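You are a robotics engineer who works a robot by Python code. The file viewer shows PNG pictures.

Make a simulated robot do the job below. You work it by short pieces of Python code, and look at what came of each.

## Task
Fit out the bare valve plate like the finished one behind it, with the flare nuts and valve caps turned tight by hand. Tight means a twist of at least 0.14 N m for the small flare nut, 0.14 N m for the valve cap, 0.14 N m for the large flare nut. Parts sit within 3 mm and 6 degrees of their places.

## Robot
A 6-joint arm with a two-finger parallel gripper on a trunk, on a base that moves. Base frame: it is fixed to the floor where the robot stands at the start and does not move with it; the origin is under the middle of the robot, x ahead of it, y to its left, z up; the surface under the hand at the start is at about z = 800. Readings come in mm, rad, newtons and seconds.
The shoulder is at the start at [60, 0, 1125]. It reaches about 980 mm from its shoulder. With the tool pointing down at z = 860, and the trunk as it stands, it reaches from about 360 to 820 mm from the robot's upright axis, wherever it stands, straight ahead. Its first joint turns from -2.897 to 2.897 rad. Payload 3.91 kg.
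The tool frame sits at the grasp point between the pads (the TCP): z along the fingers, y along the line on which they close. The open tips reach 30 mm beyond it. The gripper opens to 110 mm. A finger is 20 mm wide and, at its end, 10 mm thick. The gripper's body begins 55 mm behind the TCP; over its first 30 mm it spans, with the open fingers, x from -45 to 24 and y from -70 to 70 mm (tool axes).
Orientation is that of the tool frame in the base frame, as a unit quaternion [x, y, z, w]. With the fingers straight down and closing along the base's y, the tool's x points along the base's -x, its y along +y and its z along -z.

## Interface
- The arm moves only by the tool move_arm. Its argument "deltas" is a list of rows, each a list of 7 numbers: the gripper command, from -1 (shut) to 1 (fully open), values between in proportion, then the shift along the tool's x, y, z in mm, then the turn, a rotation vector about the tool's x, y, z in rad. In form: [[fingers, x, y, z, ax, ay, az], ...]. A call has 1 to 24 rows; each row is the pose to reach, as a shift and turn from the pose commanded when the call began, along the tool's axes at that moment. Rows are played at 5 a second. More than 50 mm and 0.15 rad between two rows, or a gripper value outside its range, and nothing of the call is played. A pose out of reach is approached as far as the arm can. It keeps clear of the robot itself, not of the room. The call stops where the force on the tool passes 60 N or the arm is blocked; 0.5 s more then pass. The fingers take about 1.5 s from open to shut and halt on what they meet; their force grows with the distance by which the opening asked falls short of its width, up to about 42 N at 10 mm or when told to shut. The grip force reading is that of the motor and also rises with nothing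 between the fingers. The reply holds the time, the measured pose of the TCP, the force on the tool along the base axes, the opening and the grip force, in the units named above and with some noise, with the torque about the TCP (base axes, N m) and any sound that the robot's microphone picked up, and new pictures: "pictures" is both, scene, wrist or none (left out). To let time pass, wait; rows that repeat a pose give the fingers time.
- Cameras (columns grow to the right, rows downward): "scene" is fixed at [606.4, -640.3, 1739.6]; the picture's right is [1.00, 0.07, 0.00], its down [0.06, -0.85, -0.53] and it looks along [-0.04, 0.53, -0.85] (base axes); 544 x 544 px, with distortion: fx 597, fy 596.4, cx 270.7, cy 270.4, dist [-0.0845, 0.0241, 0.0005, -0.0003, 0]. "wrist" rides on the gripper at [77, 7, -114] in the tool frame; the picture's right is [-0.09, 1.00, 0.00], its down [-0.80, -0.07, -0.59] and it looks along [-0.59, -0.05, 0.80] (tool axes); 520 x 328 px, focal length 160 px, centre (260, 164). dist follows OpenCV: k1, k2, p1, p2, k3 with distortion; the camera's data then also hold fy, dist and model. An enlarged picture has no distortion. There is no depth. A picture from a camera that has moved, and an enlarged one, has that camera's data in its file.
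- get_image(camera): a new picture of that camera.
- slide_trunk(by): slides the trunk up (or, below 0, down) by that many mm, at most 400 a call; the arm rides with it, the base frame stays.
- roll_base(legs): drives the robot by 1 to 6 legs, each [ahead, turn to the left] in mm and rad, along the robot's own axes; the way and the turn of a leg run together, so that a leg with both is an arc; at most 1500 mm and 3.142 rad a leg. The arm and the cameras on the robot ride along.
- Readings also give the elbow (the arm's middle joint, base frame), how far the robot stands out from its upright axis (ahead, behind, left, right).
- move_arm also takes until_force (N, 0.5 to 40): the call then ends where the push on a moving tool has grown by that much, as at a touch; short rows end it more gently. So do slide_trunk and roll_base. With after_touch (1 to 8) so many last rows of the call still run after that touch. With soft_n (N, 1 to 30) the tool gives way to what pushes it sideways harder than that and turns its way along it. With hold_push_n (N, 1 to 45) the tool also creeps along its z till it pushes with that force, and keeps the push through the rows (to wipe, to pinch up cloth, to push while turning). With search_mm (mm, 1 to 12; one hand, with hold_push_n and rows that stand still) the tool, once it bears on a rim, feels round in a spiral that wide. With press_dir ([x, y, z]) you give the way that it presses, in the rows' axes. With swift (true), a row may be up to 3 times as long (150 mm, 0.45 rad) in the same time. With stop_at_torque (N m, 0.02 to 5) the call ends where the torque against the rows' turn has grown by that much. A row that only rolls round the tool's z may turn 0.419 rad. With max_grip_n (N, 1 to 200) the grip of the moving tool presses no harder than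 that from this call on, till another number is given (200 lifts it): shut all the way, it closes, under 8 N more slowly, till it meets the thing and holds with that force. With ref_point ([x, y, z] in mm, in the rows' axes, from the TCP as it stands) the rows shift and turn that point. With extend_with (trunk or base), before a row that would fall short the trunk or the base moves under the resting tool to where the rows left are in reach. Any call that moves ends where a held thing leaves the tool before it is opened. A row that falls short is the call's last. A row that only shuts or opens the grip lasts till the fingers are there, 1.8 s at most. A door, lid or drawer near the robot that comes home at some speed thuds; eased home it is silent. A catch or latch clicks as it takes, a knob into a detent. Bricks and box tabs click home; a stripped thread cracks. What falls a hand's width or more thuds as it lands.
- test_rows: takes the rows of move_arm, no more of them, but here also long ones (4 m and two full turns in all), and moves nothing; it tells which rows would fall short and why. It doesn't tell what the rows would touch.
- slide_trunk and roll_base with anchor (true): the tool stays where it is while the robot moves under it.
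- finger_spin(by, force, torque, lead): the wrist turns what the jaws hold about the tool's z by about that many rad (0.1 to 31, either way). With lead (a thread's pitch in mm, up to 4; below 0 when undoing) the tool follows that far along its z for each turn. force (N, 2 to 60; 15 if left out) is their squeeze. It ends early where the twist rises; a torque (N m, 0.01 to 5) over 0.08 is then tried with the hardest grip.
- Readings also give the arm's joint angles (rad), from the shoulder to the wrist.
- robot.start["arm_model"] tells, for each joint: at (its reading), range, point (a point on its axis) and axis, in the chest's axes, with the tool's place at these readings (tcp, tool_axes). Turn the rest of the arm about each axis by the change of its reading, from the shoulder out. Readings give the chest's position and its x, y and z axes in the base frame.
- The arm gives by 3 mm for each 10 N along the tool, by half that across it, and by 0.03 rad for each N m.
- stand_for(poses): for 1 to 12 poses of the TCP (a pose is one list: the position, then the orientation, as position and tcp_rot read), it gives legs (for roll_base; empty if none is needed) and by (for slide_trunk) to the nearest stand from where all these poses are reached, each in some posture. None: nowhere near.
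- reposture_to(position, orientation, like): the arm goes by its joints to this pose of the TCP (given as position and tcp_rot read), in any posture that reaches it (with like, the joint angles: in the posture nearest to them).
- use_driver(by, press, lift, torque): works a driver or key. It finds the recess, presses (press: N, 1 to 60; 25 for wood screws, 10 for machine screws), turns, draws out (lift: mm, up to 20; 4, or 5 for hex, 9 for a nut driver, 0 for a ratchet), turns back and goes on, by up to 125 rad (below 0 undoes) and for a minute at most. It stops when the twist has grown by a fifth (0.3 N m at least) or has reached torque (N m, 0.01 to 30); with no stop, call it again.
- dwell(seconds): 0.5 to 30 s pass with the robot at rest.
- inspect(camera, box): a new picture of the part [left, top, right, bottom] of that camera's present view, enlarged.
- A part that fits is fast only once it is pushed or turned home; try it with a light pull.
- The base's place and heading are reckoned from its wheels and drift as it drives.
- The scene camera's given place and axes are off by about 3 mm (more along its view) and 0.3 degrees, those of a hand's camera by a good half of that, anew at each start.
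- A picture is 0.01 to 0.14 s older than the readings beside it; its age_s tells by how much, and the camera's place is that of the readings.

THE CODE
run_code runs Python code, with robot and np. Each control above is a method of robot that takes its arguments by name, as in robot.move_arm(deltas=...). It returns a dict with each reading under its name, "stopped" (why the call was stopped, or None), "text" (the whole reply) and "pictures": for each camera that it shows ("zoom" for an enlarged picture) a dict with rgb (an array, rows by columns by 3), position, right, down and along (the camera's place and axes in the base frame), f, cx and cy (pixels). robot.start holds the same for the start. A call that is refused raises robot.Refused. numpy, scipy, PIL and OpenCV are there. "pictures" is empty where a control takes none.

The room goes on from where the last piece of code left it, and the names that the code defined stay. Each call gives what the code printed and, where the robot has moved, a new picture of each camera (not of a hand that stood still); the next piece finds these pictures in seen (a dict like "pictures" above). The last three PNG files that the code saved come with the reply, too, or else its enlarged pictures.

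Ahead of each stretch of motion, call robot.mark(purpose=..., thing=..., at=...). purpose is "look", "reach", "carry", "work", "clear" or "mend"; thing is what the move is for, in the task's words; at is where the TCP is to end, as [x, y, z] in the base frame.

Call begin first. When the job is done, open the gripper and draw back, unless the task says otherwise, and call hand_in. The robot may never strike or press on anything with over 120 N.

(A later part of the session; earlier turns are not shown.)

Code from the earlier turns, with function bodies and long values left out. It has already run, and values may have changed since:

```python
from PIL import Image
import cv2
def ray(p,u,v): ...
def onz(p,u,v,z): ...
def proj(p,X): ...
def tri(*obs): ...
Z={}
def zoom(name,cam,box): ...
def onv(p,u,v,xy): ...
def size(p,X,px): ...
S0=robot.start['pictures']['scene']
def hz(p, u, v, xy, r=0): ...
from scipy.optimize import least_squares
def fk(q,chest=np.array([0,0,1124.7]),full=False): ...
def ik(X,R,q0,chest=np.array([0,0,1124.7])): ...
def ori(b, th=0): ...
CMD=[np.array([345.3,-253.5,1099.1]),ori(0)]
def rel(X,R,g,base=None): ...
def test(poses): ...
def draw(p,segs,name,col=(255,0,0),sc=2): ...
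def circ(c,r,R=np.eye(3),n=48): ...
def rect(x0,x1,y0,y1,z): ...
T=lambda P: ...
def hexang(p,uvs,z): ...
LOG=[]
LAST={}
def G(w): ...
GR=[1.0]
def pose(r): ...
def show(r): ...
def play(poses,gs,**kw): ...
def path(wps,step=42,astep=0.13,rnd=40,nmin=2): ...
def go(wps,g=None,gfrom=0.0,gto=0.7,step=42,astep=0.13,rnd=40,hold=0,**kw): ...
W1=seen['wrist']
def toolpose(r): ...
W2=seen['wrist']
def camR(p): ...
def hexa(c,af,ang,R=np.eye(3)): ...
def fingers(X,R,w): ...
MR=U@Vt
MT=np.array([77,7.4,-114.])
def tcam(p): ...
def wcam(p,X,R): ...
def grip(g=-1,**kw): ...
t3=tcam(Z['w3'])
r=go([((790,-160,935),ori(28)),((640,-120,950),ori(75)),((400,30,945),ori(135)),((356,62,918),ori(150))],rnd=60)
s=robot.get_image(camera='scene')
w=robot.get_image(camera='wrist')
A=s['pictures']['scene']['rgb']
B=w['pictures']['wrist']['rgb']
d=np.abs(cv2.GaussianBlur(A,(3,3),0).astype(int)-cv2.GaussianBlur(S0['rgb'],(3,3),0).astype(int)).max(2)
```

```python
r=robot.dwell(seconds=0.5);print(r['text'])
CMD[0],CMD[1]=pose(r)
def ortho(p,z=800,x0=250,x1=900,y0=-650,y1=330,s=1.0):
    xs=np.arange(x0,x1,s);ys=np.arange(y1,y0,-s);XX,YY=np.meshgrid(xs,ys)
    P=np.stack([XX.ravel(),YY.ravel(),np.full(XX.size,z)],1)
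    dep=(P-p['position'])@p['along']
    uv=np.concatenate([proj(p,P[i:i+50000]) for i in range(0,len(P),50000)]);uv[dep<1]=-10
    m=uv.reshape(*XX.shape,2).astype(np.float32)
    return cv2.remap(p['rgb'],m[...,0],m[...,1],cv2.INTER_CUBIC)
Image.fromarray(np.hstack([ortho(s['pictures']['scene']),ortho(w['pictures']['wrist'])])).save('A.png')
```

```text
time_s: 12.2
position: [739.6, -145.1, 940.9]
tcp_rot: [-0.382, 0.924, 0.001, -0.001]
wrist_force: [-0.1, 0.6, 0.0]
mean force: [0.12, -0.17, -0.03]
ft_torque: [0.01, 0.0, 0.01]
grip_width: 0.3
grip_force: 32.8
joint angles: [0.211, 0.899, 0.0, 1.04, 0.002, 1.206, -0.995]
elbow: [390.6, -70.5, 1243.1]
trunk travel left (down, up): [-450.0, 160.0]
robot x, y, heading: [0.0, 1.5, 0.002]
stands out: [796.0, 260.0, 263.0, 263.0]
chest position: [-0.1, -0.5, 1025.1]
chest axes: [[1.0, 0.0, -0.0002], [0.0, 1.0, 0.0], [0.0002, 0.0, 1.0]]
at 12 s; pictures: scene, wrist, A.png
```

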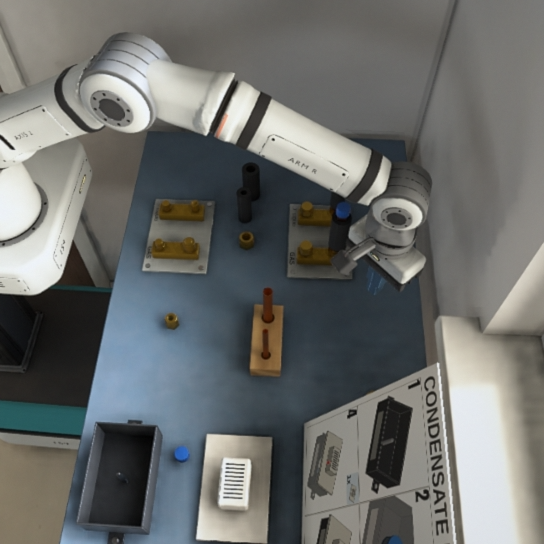

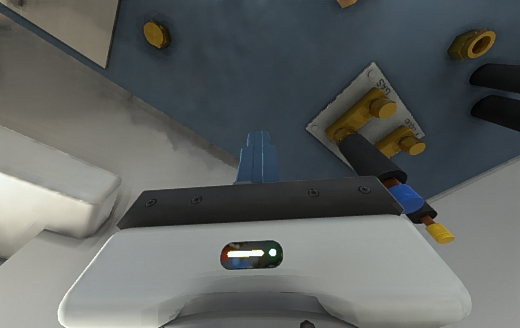

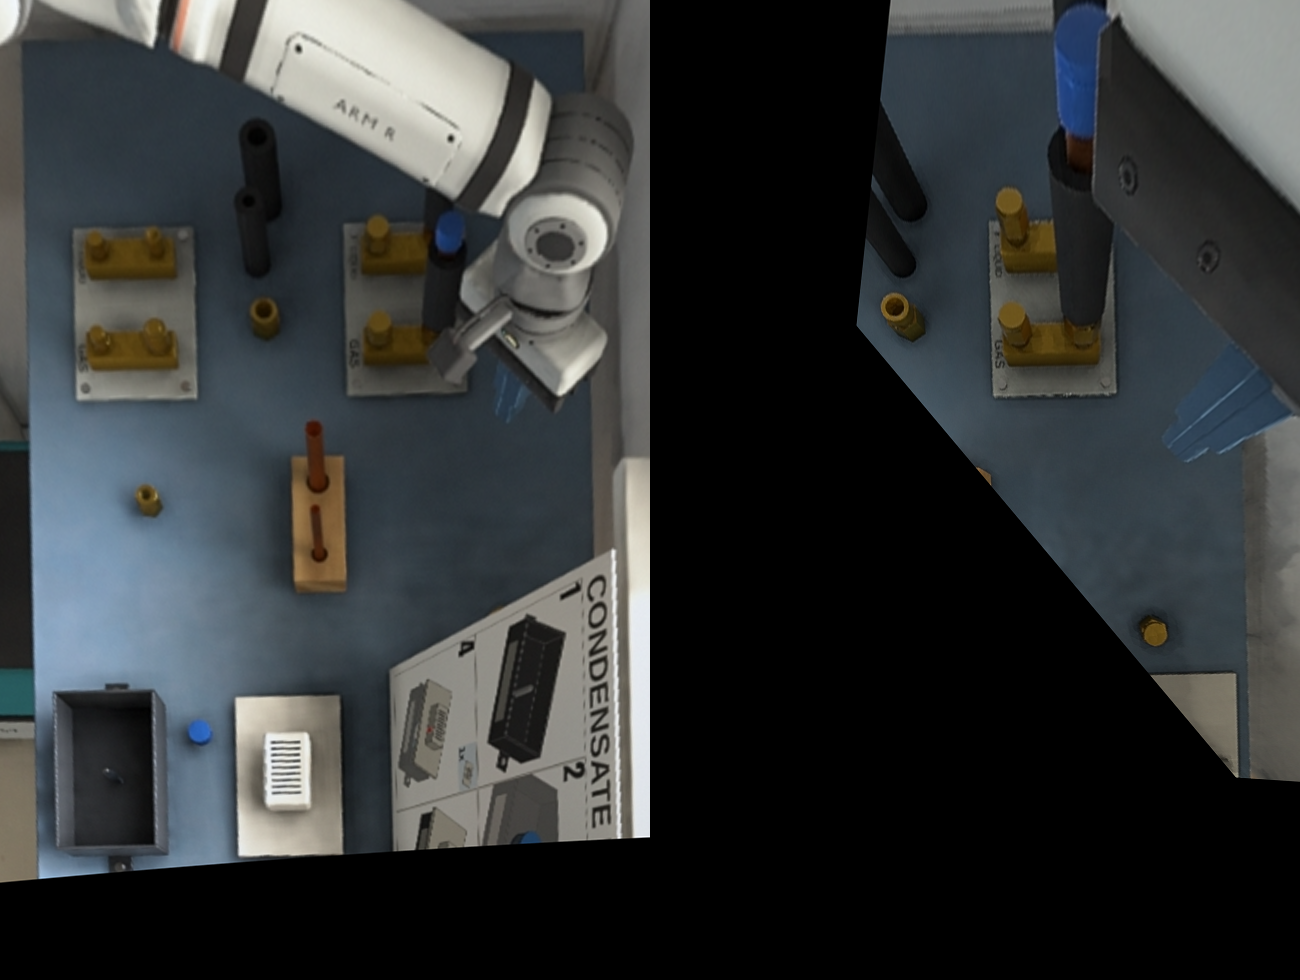

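```python
robot.mark(purpose='mend',thing='valve cap',at=[610,-190,1000])
r=go([((700,-165,995),ori(30)),((610,-190,1000),ori(0))],g=G(42),rnd=50);print(r['text'])
zoom('a','scene',[280,120,470,400]);zoom('c','wrist',[40,0,480,277]);
```

```text
t 14.2 pos [ 610.9 -192.2  998.3] err [ 0.9 -2.2 -1.7] rot err(mrad) [-4.  0.  2.] F [0.3, 0.8, -0.4] T [0.0, 0.02, 0.01] w 41.9 gf 0.0 stop None
time_s: 14.2
position: [610.9, -192.2, 998.3]
tcp_rot: [-0.001, 1.0, -0.002, 0.0]
wrist_force: [0.3, 0.8, -0.4]
ft_torque: [0.0, 0.02, 0.01]
grip_width: 41.9
grip_force: 0.0
joint angles: [0.333, 0.543, 0.0, 1.524, -0.002, 1.073, -0.335]
elbow: [285.7, -76.2, 1349.5]
joints allow a turn about the tool's z of: [3.316, -2.618]
trunk travel left (down, up): [-450.0, 160.0]
robot x, y, heading: [0.0, 1.5, 0.002]
stands out: [663.0, 260.0, 263.0, 263.0]
chest position: [-0.2, -0.5, 1025.1]
chest axes: [[1.0, 0.0, -0.0002], [0.0, 1.0, 0.0], [0.0002, 0.0, 1.0]]
at 14 s; pictures: scene, wrist, 075_zoom.png, 076_zoom.png
```

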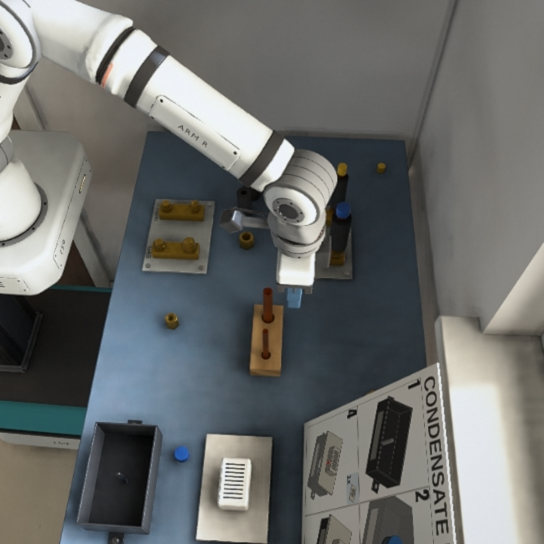

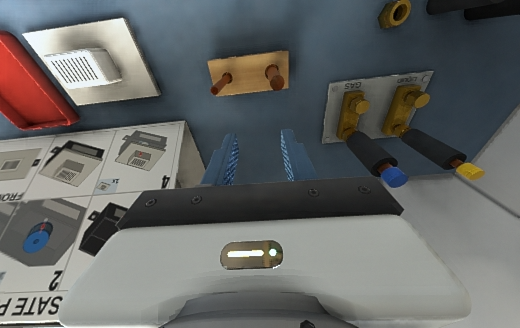

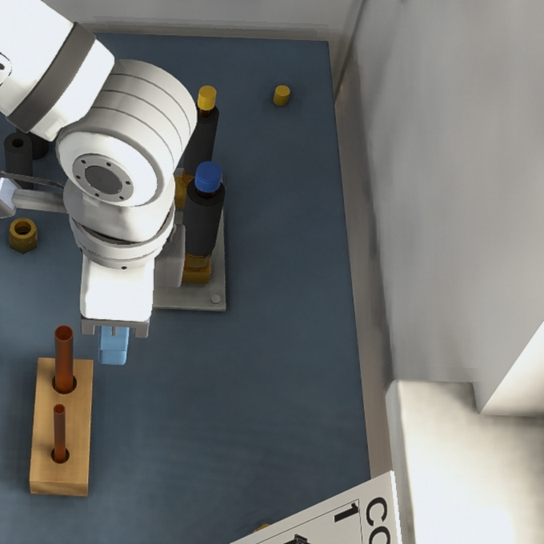

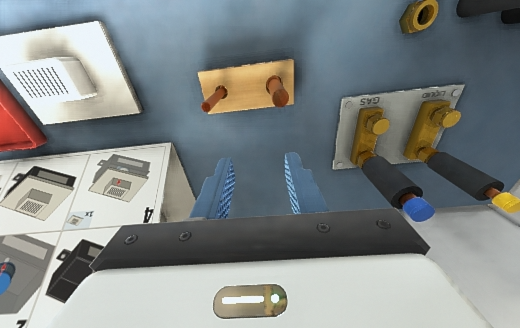

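```python
R2=ori(-86,-8);C2=np.array([749.5,-293.5,800])
Xh=C2+np.array([0,0,3])-R2[:,2]*(30+55)
print(Xh,test([((700,-225,975),ori(-55,-6)),(Xh+[0,8,40],R2),(Xh,R2),(Xh+55*R2[:,2],R2)]))
robot.mark(purpose='reach',thing='valve cap',at=[749.5,-289,833])
r=go([((705,-222,975),ori(-62,-8)),(Xh+[-3,14,40],R2),(Xh,R2)],rnd=40,step=36);print(r['text'])
zoom('w5','wrist',[210,85,310,148]);zoom('s5','scene',[300,260,450,410]);
```

```text
[ 748.67 -281.7   887.17] every row is in reach
t 17.6 pos [ 748.6 -282.5  888.9] err [-0.07 -0.8   1.73] rot err(mrad) [-2.04 -1.08 -3.06] F [0.9, 0.0, -0.4] T [-0.02, -0.01, -0.04] w 41.9 gf 0.1 stop None
time_s: 17.6
position: [748.6, -282.5, 888.9]
tcp_rot: [0.681, 0.728, -0.048, 0.052]
wrist_force: [0.9, 0.0, -0.4]
ft_torque: [-0.02, -0.01, -0.04]
grip_width: 41.9
grip_force: 0.1
joint angles: [0.354, 1.075, 0.0, 0.841, -0.14, 1.169, 1.199]
elbow: [407.3, -127.8, 1181.4]
joints allow a turn about the tool's z of: [1.745, -4.189]
trunk travel left (down, up): [-450.0, 160.0]
robot x, y, heading: [0.0, 1.5, 0.002]
stands out: [805.0, 260.0, 263.0, 320.0]
chest position: [-0.3, -0.5, 1025.1]
chest axes: [[1.0, 0.0001, -0.0001], [-0.0001, 1.0, 0.0], [0.0001, 0.0, 1.0]]
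at 18 s; pictures: scene, wrist, 080_zoom.png, 081_zoom.png
```

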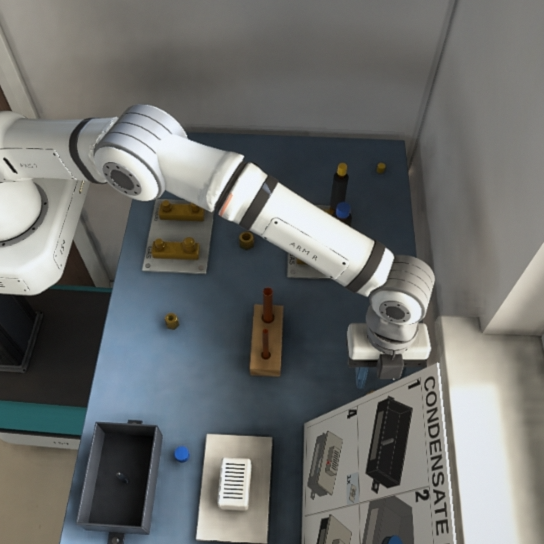

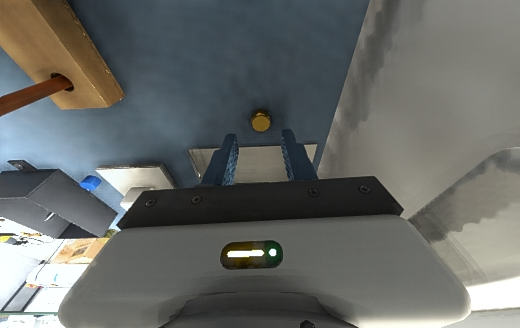

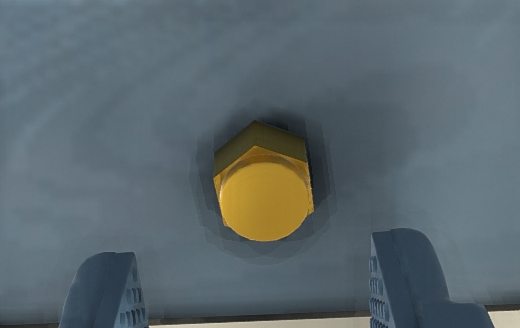

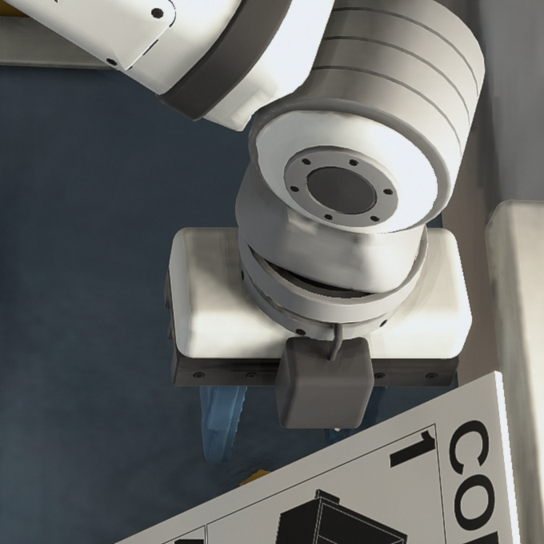

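```python
W5=seen['wrist']
zoom('a','wrist',[170,120,340,227]);zoom('b','wrist',[300,0,440,190]);zoom('c','wrist',[0,120,190,240]);
print(onz(W5,372,0,0),onz(W5,345,100,0),onz(W5,322,170,0),onz(W5,395,20,0))
```

```text
[1253.62 -180.35    0.  ] [1292.01 -621.23    0.  ] [ 1310.5  -1266.43     0.  ] [1392.71 -248.08    0.  ]
at 18 s; pictures: 083_zoom.png, 084_zoom.png, 085_zoom.png
```

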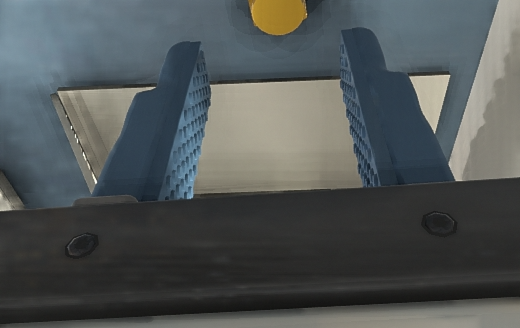

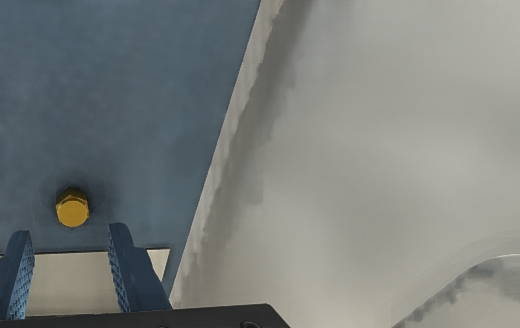

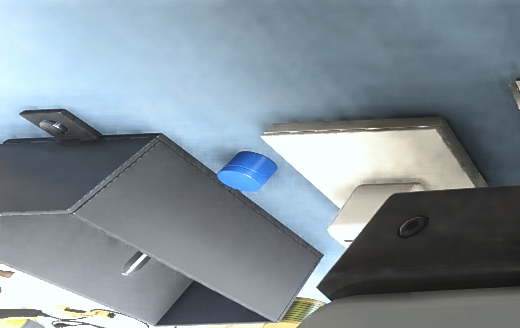

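```python
Xm,Rm=pose(LAST['r'])
def tcp_from_cam(p):
    R=camR(p)@MR.T;U,_,Vt=np.linalg.svd(R);R=U@Vt;return p['position']-R@MT,R
def best(r,p):
    X1,R1=pose(r);X2,R2_=tcp_from_cam(p);return (X1+X2)/2,R2_
print(Xm,tcp_from_cam(W5)[0],CMD[0])
Xb,Rb=best(LAST['r'],W5);w5=wcam(Z['w5'],Xb,Rb)
hexang(w5,[(214,153),(255,120),(305,139)],800)
hexang(w5,[(213,178),(255,146),(307,164),(314,211)],812)
print(onz(w5,264.5,202,815.3))
c=onz(w5,264.5,202,815.3)
draw(w5,[circ(c,10.6),hexa(c-[0,0,3.3],23,30),hexa(c-[0,0,15.3],23,30)],'h.png');
```

```text
[ 748.6 -282.5  888.9] [ 747.86 -282.05  889.83] [ 748.67 -281.7   887.17]
[[738.7516832508736, -288.36234958678597], [749.079218809469, -280.1177890477629], [761.1838488959224, -285.29603793289016]] [13.21 13.17] [38.6  36.84]
[[738.7864567282737, -288.5108756599505], [748.9256859733434, -280.6778166054936], [761.0033958859012, -285.52083308830316], [762.9765566075047, -298.09597439104675]] [12.81 13.01 12.73] [37.69 38.15 38.92]
[ 750.85 -293.32  815.3 ]
at 18 s; pictures: h.png
```

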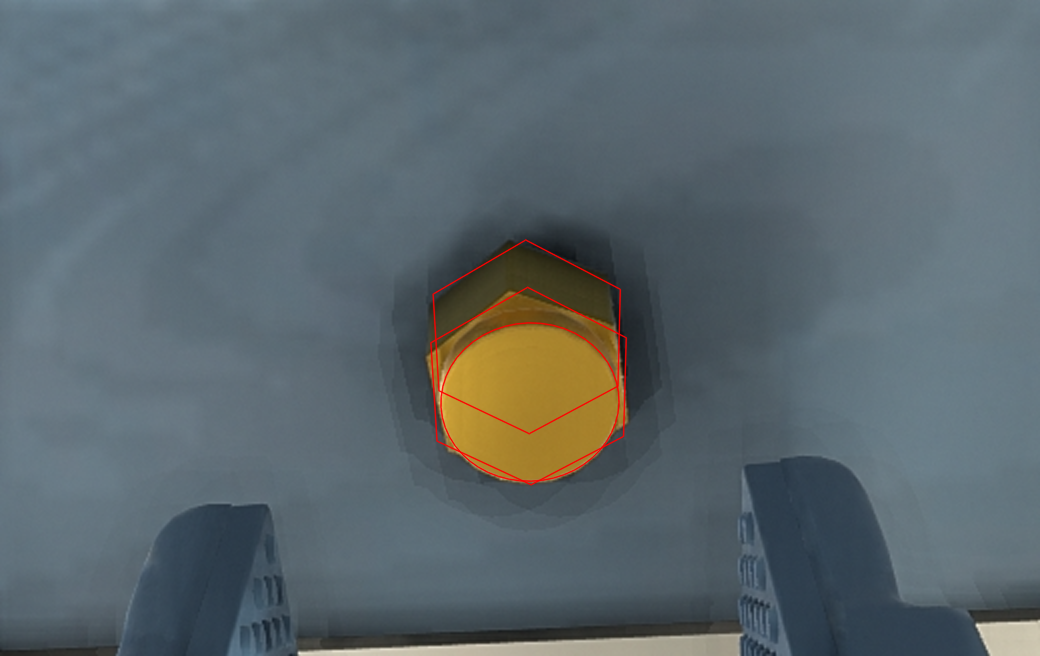

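```python
def cam_of(p,r,full):
    X,R=best(r,full);return wcam(p,X,R)
w1c=cam_of(Z['w1_c'],LOG[0],W1)
print('corner bottom',tri((w5,255,120),(w1c,111,53)),tri((w5,214,153),(w1c,91,24)))
print('top',tri((w5,264.5,202),(w1c,63,70)))
w2f=cam_of(W2,LOG[1],W2)
Image.fromarray(cv2.resize(W2['rgb'][0:60,90:170],None,fx=8,fy=8,interpolation=cv2.INTER_CUBIC)).save('A.png')
print('top3',tri((w5,264.5,202),(w1c,63,70),(w2f,120,20.5)))
wb4=wcam(Z['w4b'],*tcp_from_cam(w['pictures']['wrist']))
print('top4',tri((w5,264.5,202),(wb4,46,63)))
```

```text
corner bottom (array([ 749.38, -282.58,  796.92]), [0.95, 0.95]) (array([ 738.74, -288.88,  799.21]), [0.1, 0.1])
top (array([ 751.11, -295.15,  813.3 ]), [0.61, 0.61])
top3 (array([ 749.43, -294.24,  816.46]), [1.98, 0.6, 2.2])
top4 (array([ 751.46, -301.14,  803.87]), [1.04, 1.04])
at 18 s; pictures: A.png
```

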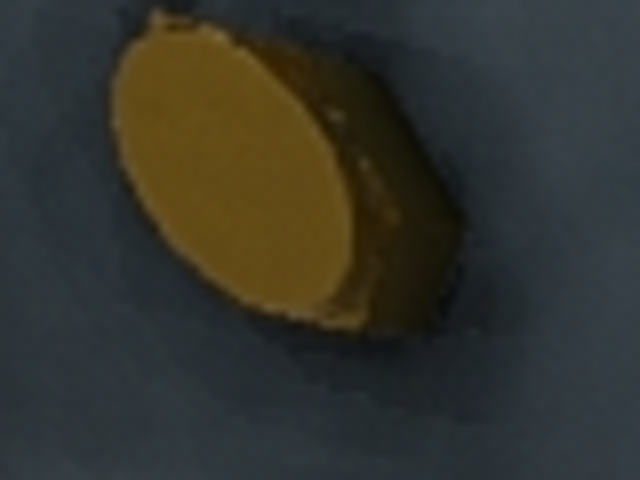

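```python
R2=ori(-81.8,-8);P2=np.array([750.9,-293.3,808.0])
Xg=P2-24.3*R2[:,2]
r=go([(Xg+[0,1,14],R2),(Xg+[0,0,3],R2)],g=G(33),step=18,rnd=6)
X0=CMD[0].copy()
ps=[(X0-[0,0,1.0*k],R2) for k in range(1,11)]
r=play(ps,[GR[0]]*len(ps),until_force=2.0);print(r['text'])
```

```text
t 18.9 pos [ 750.5 -290.   834.9] err [ 0.08 -0.05 -0.16] rot err(mrad) [-3.48 -2.99  0.38] F [-1.0, 0.9, 0.9] T [0.01, 0.0, -0.03] w 33.0 gf 0.0 stop None
time_s: 20.5
position: [750.0, -290.1, 832.1]
tcp_rot: [0.653, 0.754, -0.047, 0.054]
wrist_force: [-0.7, -0.2, 0.6]
ft_torque: [0.03, 0.05, 0.0]
grip_width: 33.0
grip_force: 0.2
joint angles: [0.365, 1.155, 0.0, 0.838, -0.141, 1.082, 1.126]
elbow: [415.5, -135.7, 1154.2]
joints allow a turn about the tool's z of: [1.745, -4.014]
trunk travel left (down, up): [-450.0, 160.0]
robot x, y, heading: [0.0, 1.5, 0.002]
stands out: [808.0, 260.0, 263.0, 328.0]
chest position: [-0.3, -0.5, 1025.1]
chest axes: [[1.0, 0.0001, -0.0001], [-0.0001, 1.0, 0.0], [0.0001, 0.0, 1.0]]
stopped in row 6: the force on the tool changed by as much as was asked; the commanded pose now lies on the row's line, as far along as the tool got
at 21 s; pictures: scene, wrist
```

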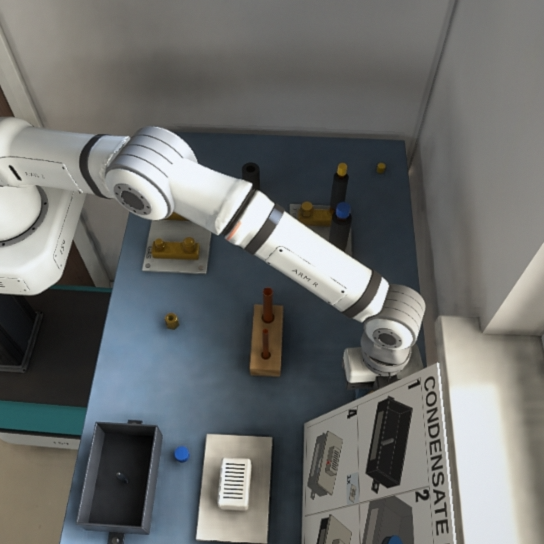

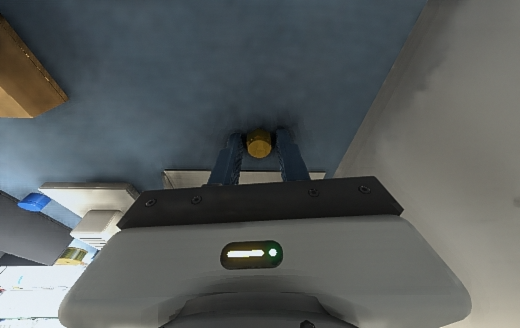

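```python
def sync(r,X0,d):
    X,_=pose(r);d=np.array(d,float)/np.linalg.norm(d);CMD[0]=X0+d*((X-X0)@d)
sync(r,X0,[0,0,-1])
zoom('w6a','wrist',[222,118,302,168])
r=play([(CMD[0]+[0,0,0.3],R2)]*1,[-1],max_grip_n=14);show(r)
zoom('w6b','wrist',[222,118,302,168]);
```

```text
t 21.8 pos [ 750.1 -290.   832.5] err [-0.32 -0.05  0.1 ] rot err(mrad) [-0.87  0.03  0.19] F [1.3, -0.1, 0.2] T [-0.01, 0.0, -0.03] w 21.6 gf 11.0 stop None
at 22 s; pictures: scene, wrist, 089_zoom.png, 091_zoom.png
```

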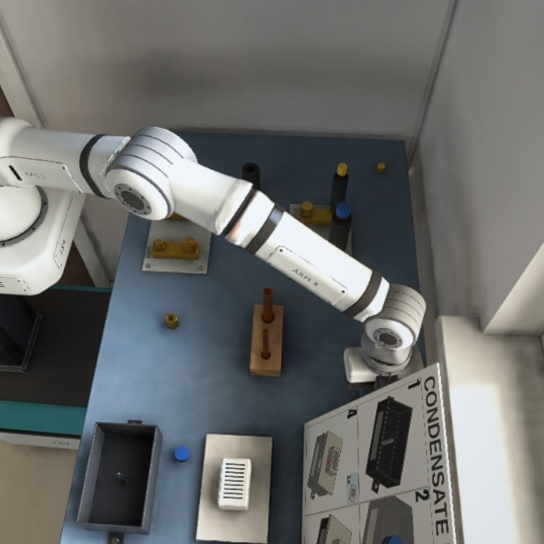

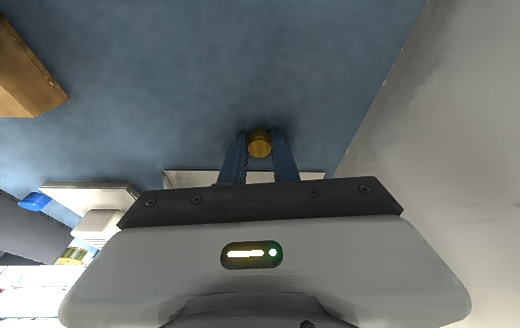

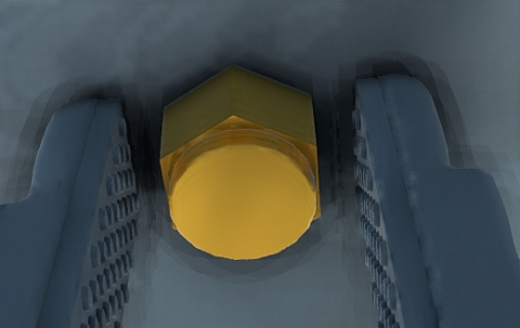

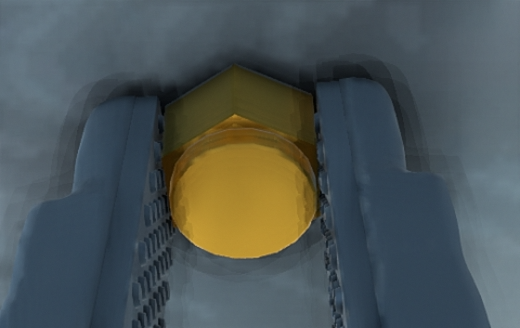

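```python
robot.mark(purpose='carry',thing='valve cap',at=[356,62,872])
r=go([(CMD[0]+[0,4,20],R2)],step=9);print(r['text'])
zoom('w7','wrist',[222,118,302,168]);
```

```text
t 23.0 pos [ 750.4 -287.1  852.2] err [-0.02 -1.15 -0.2 ] rot err(mrad) [-2.38  1.33  0.09] F [0.3, 0.7, -1.4] T [0.01, 0.0, -0.03] w 21.6 gf 12.1 stop None
time_s: 23.0
position: [750.4, -287.1, 852.2]
tcp_rot: [0.653, 0.754, -0.047, 0.053]
wrist_force: [0.3, 0.7, -1.4]
ft_torque: [0.01, 0.0, -0.03]
grip_width: 21.6
grip_force: 12.1
joint angles: [0.36, 1.127, 0.0, 0.84, -0.14, 1.114, 1.127]
elbow: [412.1, -131.2, 1162.9]
joints allow a turn about the tool's z of: [1.745, -4.014]
trunk travel left (down, up): [-450.0, 160.0]
robot x, y, heading: [0.0, 1.5, 0.002]
stands out: [809.0, 260.0, 263.0, 325.0]
chest position: [-0.1, -0.6, 1025.1]
chest axes: [[1.0, 0.0001, -0.0003], [-0.0001, 1.0, 0.0001], [0.0003, -0.0001, 1.0]]
at 23 s; pictures: scene, wrist, 094_zoom.png
```

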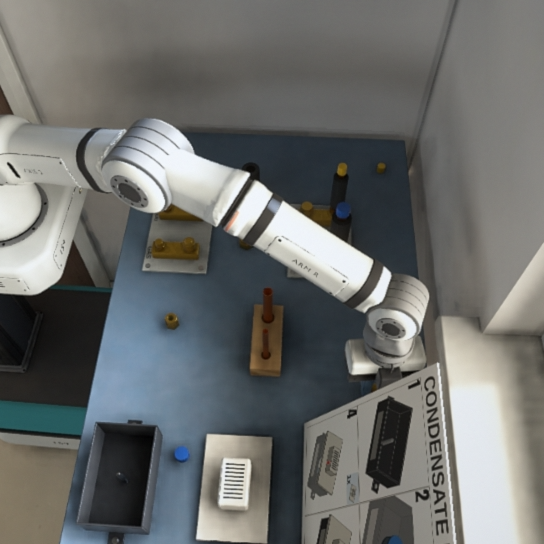

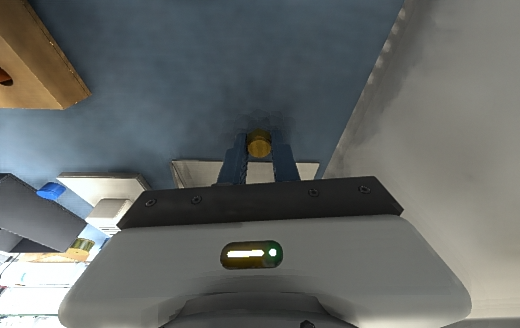

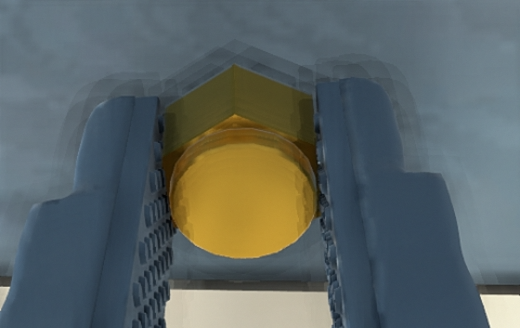

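```python
t7=tcam(Z['w7']);up_t=R2.T@np.array([0,0,1.])
def onplane(p,u,v,n,d):
    o,r_=ray(p,u,v);return o+r_*(d-o@n)/(r_@n)
hb=-(832.2-800.5)
a=onplane(t7,234,64.5,up_t,hb);b_=onplane(t7,236,114,up_t,hb+12);c_=onplane(t7,244.5,198,up_t,hb+15.3)
print(a,b_,c_)
CAPB=c_-15.3*up_t;print('cap bottom centre in tool',CAPB,np.linalg.norm(a-CAPB),np.linalg.norm(b_-12*up_t-CAPB))
Rs=ori(-98,-8);GS=np.array([358.3,-29.5,839.5])
Xh=GS+[0,0,45]-Rs@CAPB
print(test([((735,-250,930),R2),((610,-175,985),R2),((420,-55,975),Rs),(Xh,Rs),(Xh-[0,0,50],Rs),(GS-[0,0,8]-ori(-170,-8)@CAPB,ori(-170,-8))]))
r=go([((740,-255,935),R2),((620,-185,990),ori(-86,-8)),((430,-60,980),Rs),(Xh,Rs)],step=32,rnd=60)
zoom('w8','wrist',[205,75,315,175]);zoom('w8b','wrist',[150,0,420,170]);zoom('s8','scene',[120,190,220,290]);
```

```text
[14.33 -0.05 30.  ] [12.12  0.13 18.19] [-0.6   0.17 16.65]
cap bottom centre in tool [ 1.53  0.17 31.8 ] 12.925587073121497 12.380555698164715
every row is in reach
t 27.2 pos [356.8 -28.2 914.7] err [-1.73 -1.61 -1.5 ] rot err(mrad) [ 0.65  1.48 -0.98] F [-0.4, -0.4, 0.0] T [-0.02, 0.0, 0.01] w 21.6 gf 12.8 stop None
at 27 s; pictures: scene, wrist, 098_zoom.png, 099_zoom.png, 100_zoom.png
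```

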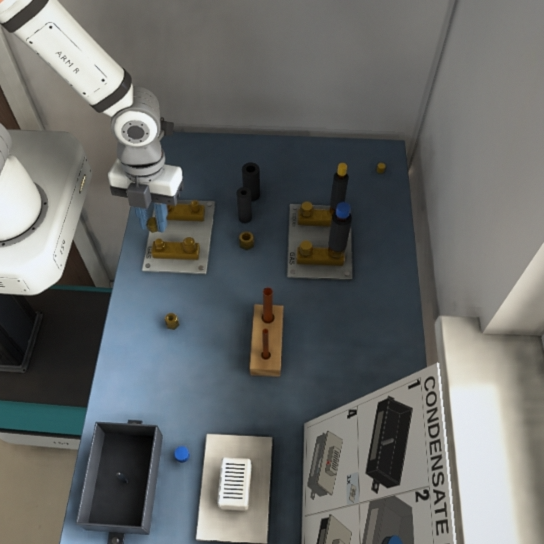

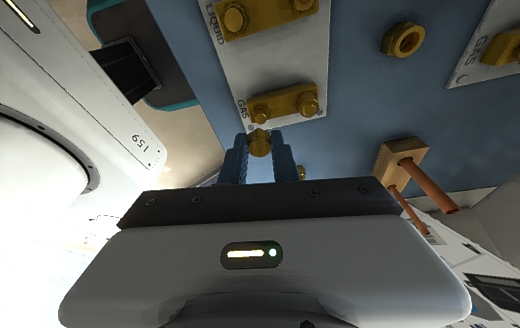

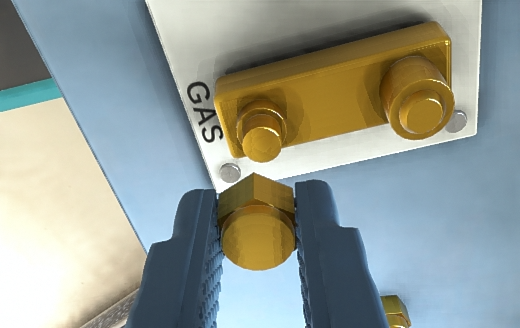

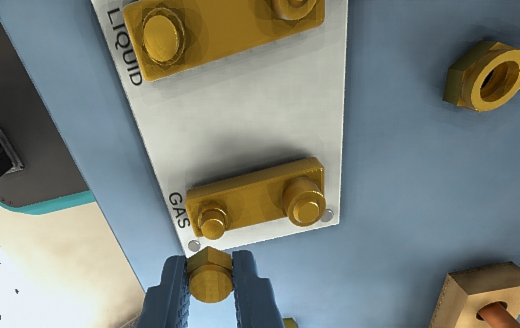

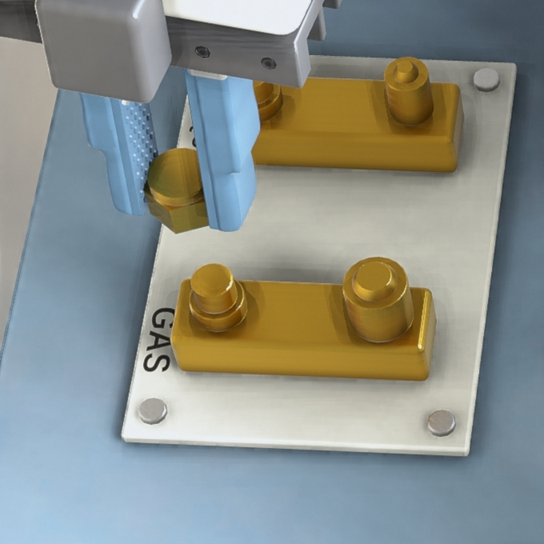

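```python
from scipy.ndimage import map_coordinates,gaussian_filter
W8=seen['wrist'];R8=LAST['r']
def edgefit(p,curve,x0,win=(4,2.5,1.5),sig=0.8,prior=None):
    # curve(x)-> (N,3) points, ordered; fit x to the strongest colour edges along normals
    im=[gaussian_filter(p['rgb'][...,k].astype(float),sig) for k in range(3)];x=np.array(x0,float)
    for w_ in win:
        uv=proj(p,curve(x));t=np.gradient(uv,axis=0);t/=np.linalg.norm(t,axis=1)[:,None];n=np.stack([t[:,1],-t[:,0]],1)
        s=np.arange(-w_-.5,w_+.51,.125);Q=uv[:,None]+s[None,:,None]*n[:,None]
        I=np.stack([map_coordinates(c,[Q[...,1],Q[...,0]],order=1,mode='nearest') for c in im],-1)
        g=np.linalg.norm(I[:,8:]-I[:,:-8],axis=2);ss=s[4:-4];g2=g*np.exp(-.5*(ss/(w_*1.2))**2)
        k=g2.argmax(1);tgt=uv+ss[k][:,None]*n;wt=np.sqrt(np.minimum(g.max(1)/12,1))
        f=lambda x:((proj(p,curve(x))-tgt)*n).sum(1)*wt
        o=least_squares(f,x,loss='cauchy',f_scale=.5);x=o.x
    return x,float(np.median(np.abs(o.fun))),tgt
def fitc(p,u,v,z,r,arc=(0,360),fixr=False,**kw):
    c=onz(p,u,v,z);a=np.radians(np.linspace(*arc,72))
    cur=lambda x:np.stack([x[0]+(r if fixr else x[2])*np.cos(a),x[1]+(r if fixr else x[2])*np.sin(a),0*a+z],1)
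    x,e,tgt=edgefit(p,cur,[c[0],c[1]] if fixr else [c[0],c[1],r],**kw)
    c=np.array([x[0],x[1],z]);rr=r if fixr else x[2]
    return dict(c=c,r=rr,uv=proj(p,c)[0],e=e,p=p)
def crops(fits,name='h.png',S=260):
    out=[]
    for f in fits:
        p=f['p'];uv=proj(p,circ(f['c'],f['r']));h=np.abs(uv-f['uv']).max()*1.5;k=S/(2*h)
        M=np.array([[k,0,S/2-k*f['uv'][0]],[0,k,S/2-k*f['uv'][1]]]);im=cv2.warpAffine(p['rgb'],M,(S,S),flags=cv2.INTER_CUBIC)
        for q in uv@M[:,:2].T+M[:,2]: cv2.circle(im,tuple(np.round(q*16).astype(int)),12,(255,0,0),-1,cv2.LINE_AA,4)
        out.append(im)
    while len(out)%4: out.append(out[0]*0)
    Image.fromarray(np.vstack([np.hstack(out[i:i+4]) for i in range(0,len(out),4)])).save(name)
X8,Rr8=best(R8,W8);print(X8,pose(R8)[0],tcp_from_cam(W8)[0],CMD[0])
w8=wcam(Z['w8'],X8,Rr8);s8=Z['s8']
F=[fitc(w8,263,145,839,6.9),fitc(w8,423,113,847.5,6.5),fitc(w8,230,173,804,4.5),fitc(w8,258,238,898,10.5),
   fitc(s8,212,283,839,6.9),fitc(s8,374,273,847.5,6),fitc(s8,152,410,804,4.5),fitc(s8,178,172,898,10.5,arc=(60,330),fixr=True)]
for f in F: print(f['c'],round(f['r'],2),f['uv'],round(f['e'],2))
for i in range(4): print(tri((w8,*F[i]['uv']),(s8,*F[i+4]['uv'])))
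print('cap top by kinematics',X8+Rr8@(CAPB+15.3*up_t))
crops(F)
```

```text
[356.34 -27.78 916.22] [356.8 -28.2 914.7] [355.88 -27.35 917.74] [358.53 -26.59 916.2 ]
[357.04 -34.08 839.  ] 7.42 [261.57 144.67] 0.14
[413.97 -31.44 847.5 ] 6.89 [421.4  115.82] 0.4
[335.62 -63.47 804.  ] 5.29 [229.67 172.53] 0.21
[355.55 -31.78 898.  ] 11.71 [257.69 239.47] 0.47
[357.78 -29.03 839.  ] 7.1 [211.54 280.25] 0.14
[413.73 -28.03 847.5 ] 6.75 [371.88 272.7 ] 0.53
[336.79 -61.05 804.  ] 5.34 [151.91 410.87] 0.28
[355.97 -27.81 898.  ] 10.5 [177.72 173.25] 0.53
(array([358.18, -31.76, 843.  ]), [0.72, 0.72])
(array([413.86, -29.91, 850.01]), [0.47, 0.47])
(array([336.67, -62.19, 805.92]), [0.68, 0.68])
(array([356.38, -29.66, 900.59]), [0.38, 0.38])
cap top by kinematics [356.1  -30.68 899.82]
at 27 s; pictures: h.png
```

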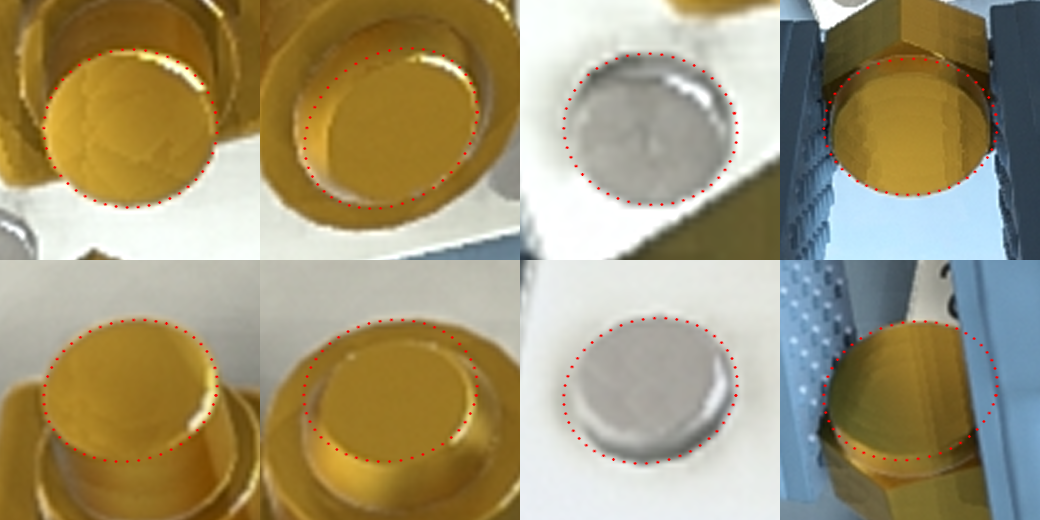

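```python
zoom('w8g','wrist',[238,78,328,135]);zoom('w8l','wrist',[215,0,325,69]);zoom('w8n','wrist',[360,10,450,67]);
zoom('w8f','wrist',[430,0,520,100]);zoom('w8p','wrist',[360,130,490,250]);
Image.fromarray(np.vstack([np.hstack([Z['w8g']['rgb'],Z['w8l']['rgb']]),np.hstack([Z['w8n']['rgb'],Z['w8p']['rgb']])])).save('A.png')
```

```text
at 27 s; pictures: A.png
```

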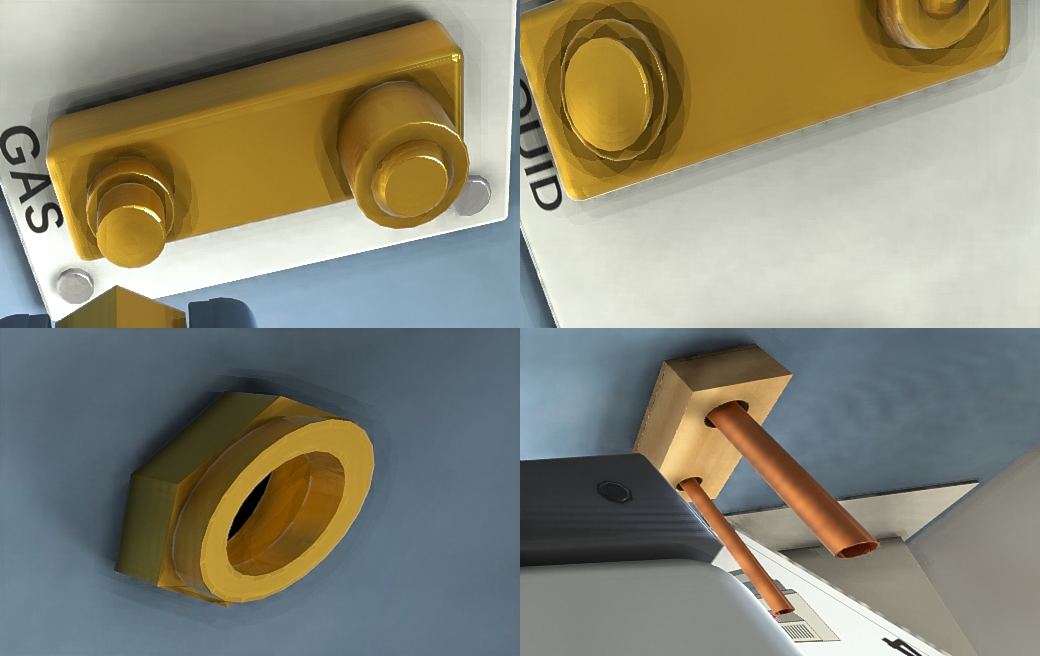

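```python
w8g=wcam(Z['w8g'],X8,Rr8)
F8=[fitc(w8g,131,236,843,7.1,fixr=True,arc=(170,370)),fitc(w8g,410,175,845,10.6),fitc(w8g,416,184,850,5.3),fitc(w8g,75,286,805.5,5.2),
    fitc(s8,212,281,843,7.1),fitc(s8,376,286,845,10.6),fitc(s8,373,272,850,5.3),fitc(s8,152,410,805.5,5.2)]
for f in F8: print(f['c'],round(f['r'],2),f['uv'],round(f['e'],2))
for i in range(4): print(tri((w8g,*F8[i]['uv']),(s8,*F8[i+4]['uv'])))
crops(F8)
r=go([(CMD[0]+[1.8,-2.0,-38],Rs)],step=16)
zoom('w9','wrist',[222,95,332,165]);zoom('s9','scene',[120,190,220,290]);
```

```text
[357.5  -32.24 843.  ] 7.1 [130.82 237.88] 0.25
[414.47 -31.09 845.  ] 10.9 [410.39 177.98] 0.31
[414.45 -30.46 850.  ] 6.1 [416.25 186.69] 0.36
[335.96 -62.68 805.5 ] 5.24 [ 74.69 285.72] 0.38
[358.89 -31.74 843.  ] 7.08 [211.54 280.23] 0.13
[414.72 -30.38 845.  ] 10.87 [374.67 282.79] 0.21
[414.31 -29.71 850.  ] 6.69 [372.02 272.62] 0.55
[337.22 -61.98 805.5 ] 5.34 [151.89 410.85] 0.3
(array([358.25, -31.93, 843.26]), [0.73, 0.73])
(array([414.61, -30.77, 845.44]), [0.25, 0.25])
(array([414.4 , -30.12, 850.56]), [0.08, 0.08])
(array([336.72, -62.24, 806.  ]), [0.65, 0.65])
t 28.3 pos [360.  -30.  878.9] err [-0.33 -1.41  0.7 ] rot err(mrad) [ 2.16  2.79 -1.08] F [0.5, 0.3, -0.8] T [-0.01, 0.0, -0.01] w 21.6 gf 12.5 stop None
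at 28 s; pictures: scene, wrist, h.png
```

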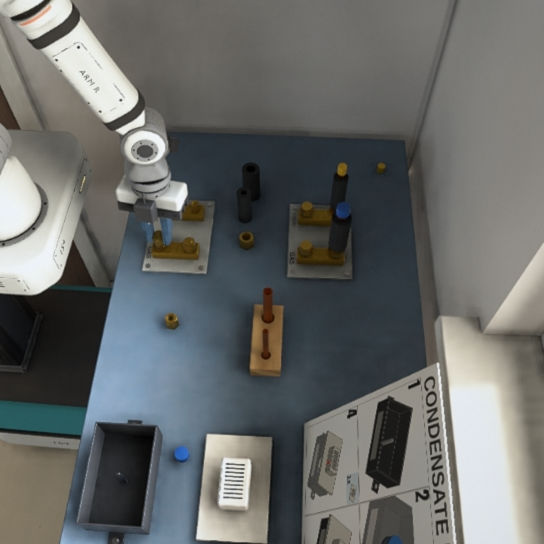

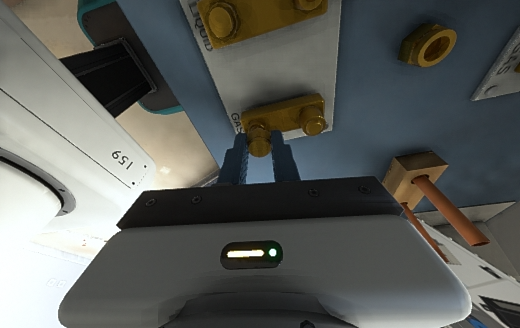

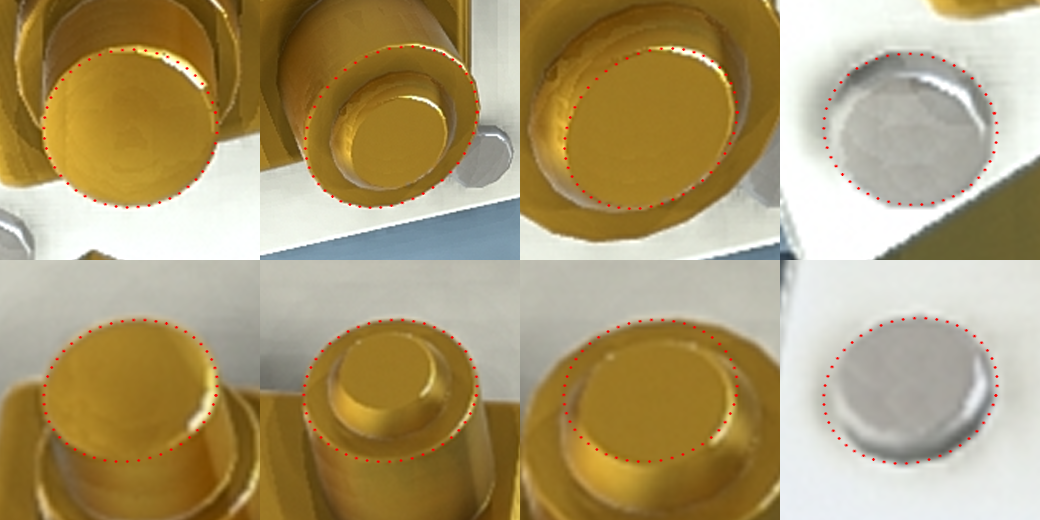

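```python
W9=seen['wrist'];X9,R9=best(LAST['r'],W9);print(X9,pose(LAST['r'])[0],tcp_from_cam(W9)[0],CMD[0])
w9=wcam(Z['w9'],X9,R9);s9=Z['s9']
cb=X9+R9@CAPB;print('cap bottom by kinematics',cb)
uv=proj(w9,[414.6,-30.8,845.4])[0];f=fitc(w9,*uv,845.4,10.85,win=(8,4,2));print(f['c'],f['r'])
dlt=f['c']-[414.47,-30.8,845.4];print('shift',dlt)
GS=np.array([358.25,-31.9,843.2])
a=draw(w9,[circ(GS+dlt-[0,0,9],10),circ(GS+dlt,7.1),circ(f['c'],f['r']),hexa(cb,22.6,-98),circ(cb+[0,0,15.3],10.8)],None)
b=draw(s9,[circ(GS,7.1),hexa(cb,22.6,-98),circ(cb+[0,0,15.3],10.8)],None,sc=3)[500:1100,250:1290]
Image.fromarray(np.vstack([a,b])).save('A.png')
```

```text
[360.44 -29.07 879.17] [360.  -30.  878.9] [360.88 -28.15 879.44] [360.33 -28.59 878.2 ]
cap bottom by kinematics [360.11 -31.96 847.47]
[414.62 -31.53 845.4 ] 11.145118952155753
shift [ 0.15 -0.73  0.  ]
at 28 s; pictures: A.png
```

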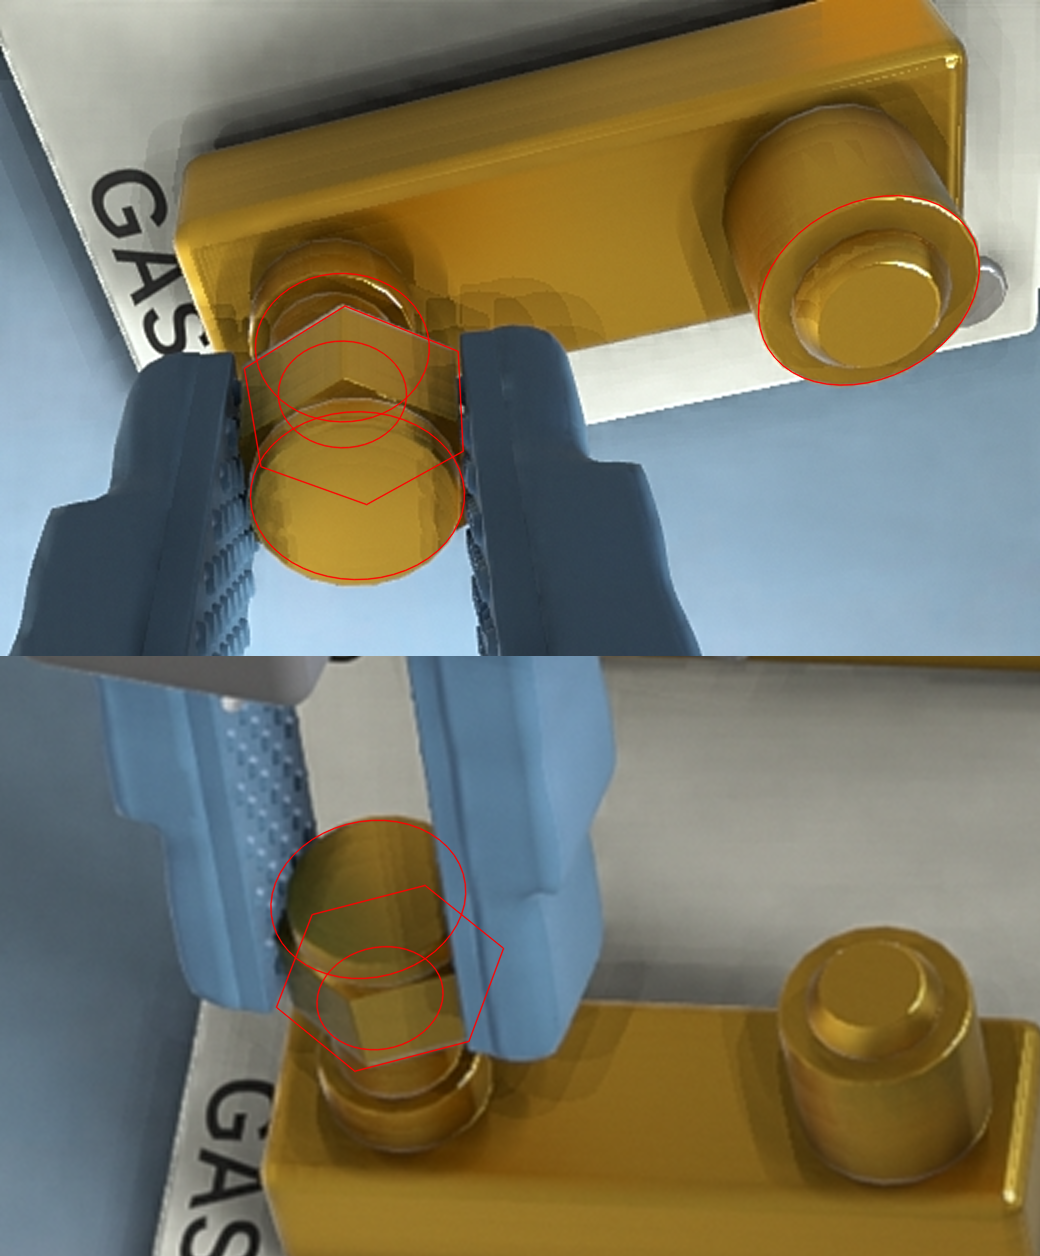

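```python
def look(name,wbox,sbox):
    W=robot.get_image(camera='wrist')['pictures']['wrist'];X,R=best(LAST['r'],W)
    print('best',X,'read',pose(LAST['r'])[0],'cam',tcp_from_cam(W)[0],'cmd',CMD[0])
    w=wcam(zoom('w'+name,'wrist',wbox),X,R);s=zoom('s'+name,'scene',sbox) if sbox else None
    return X,R,w,s
r=go([(CMD[0]+[-2.2,-0.7,-2.5],Rs)],step=16)
X,R,w,s=look('10',[222,95,332,165],[120,190,220,290])
def chk():
    cb=X+R@CAPB;print('cap bottom',cb)
    uv=proj(w,[414.6,-30.8,845.4])[0];f=fitc(w,*uv,845.4,10.95,win=(8,4,2),fixr=True)
    dlt=f['c']-[414.47,-30.8,845.4];print('offset cap-stud (wrist)',cb-(np.array([357.5,-32.1,843.2])+dlt))
    a=draw(w,[circ(np.array([357.5,-32.1,832.5])+dlt,10),circ(f['c'],f['r']),hexa(cb,22.6,-98)],None)
    b=draw(s,[circ([358.9,-31.9,843.2],7.1),hexa(cb+[1.1,0.6,0],22.6,-98)],None,sc=3)[500:1100,250:1290]
    Image.fromarray(np.vstack([a,b])).save('A.png')
chk()
```

```text
t 29.1 pos [358.7 -31.  874.3] err [ 0.57 -1.71 -1.4 ] rot err(mrad) [ 2.16  2.79 -1.08] F [-0.6, 0.5, 0.0] T [0.03, -0.01, 0.01] w 21.6 gf 12.5 stop None
best [358.5  -29.83 875.14] read [358.7 -31.  874.3] cam [358.3  -28.67 875.98] cmd [358.13 -29.29 875.7 ]
cap bottom [358.18 -32.67 843.43]
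offset cap-stud (wrist) [ 0.25 -0.82  0.23]
at 29 s; pictures: scene, wrist, A.png
```

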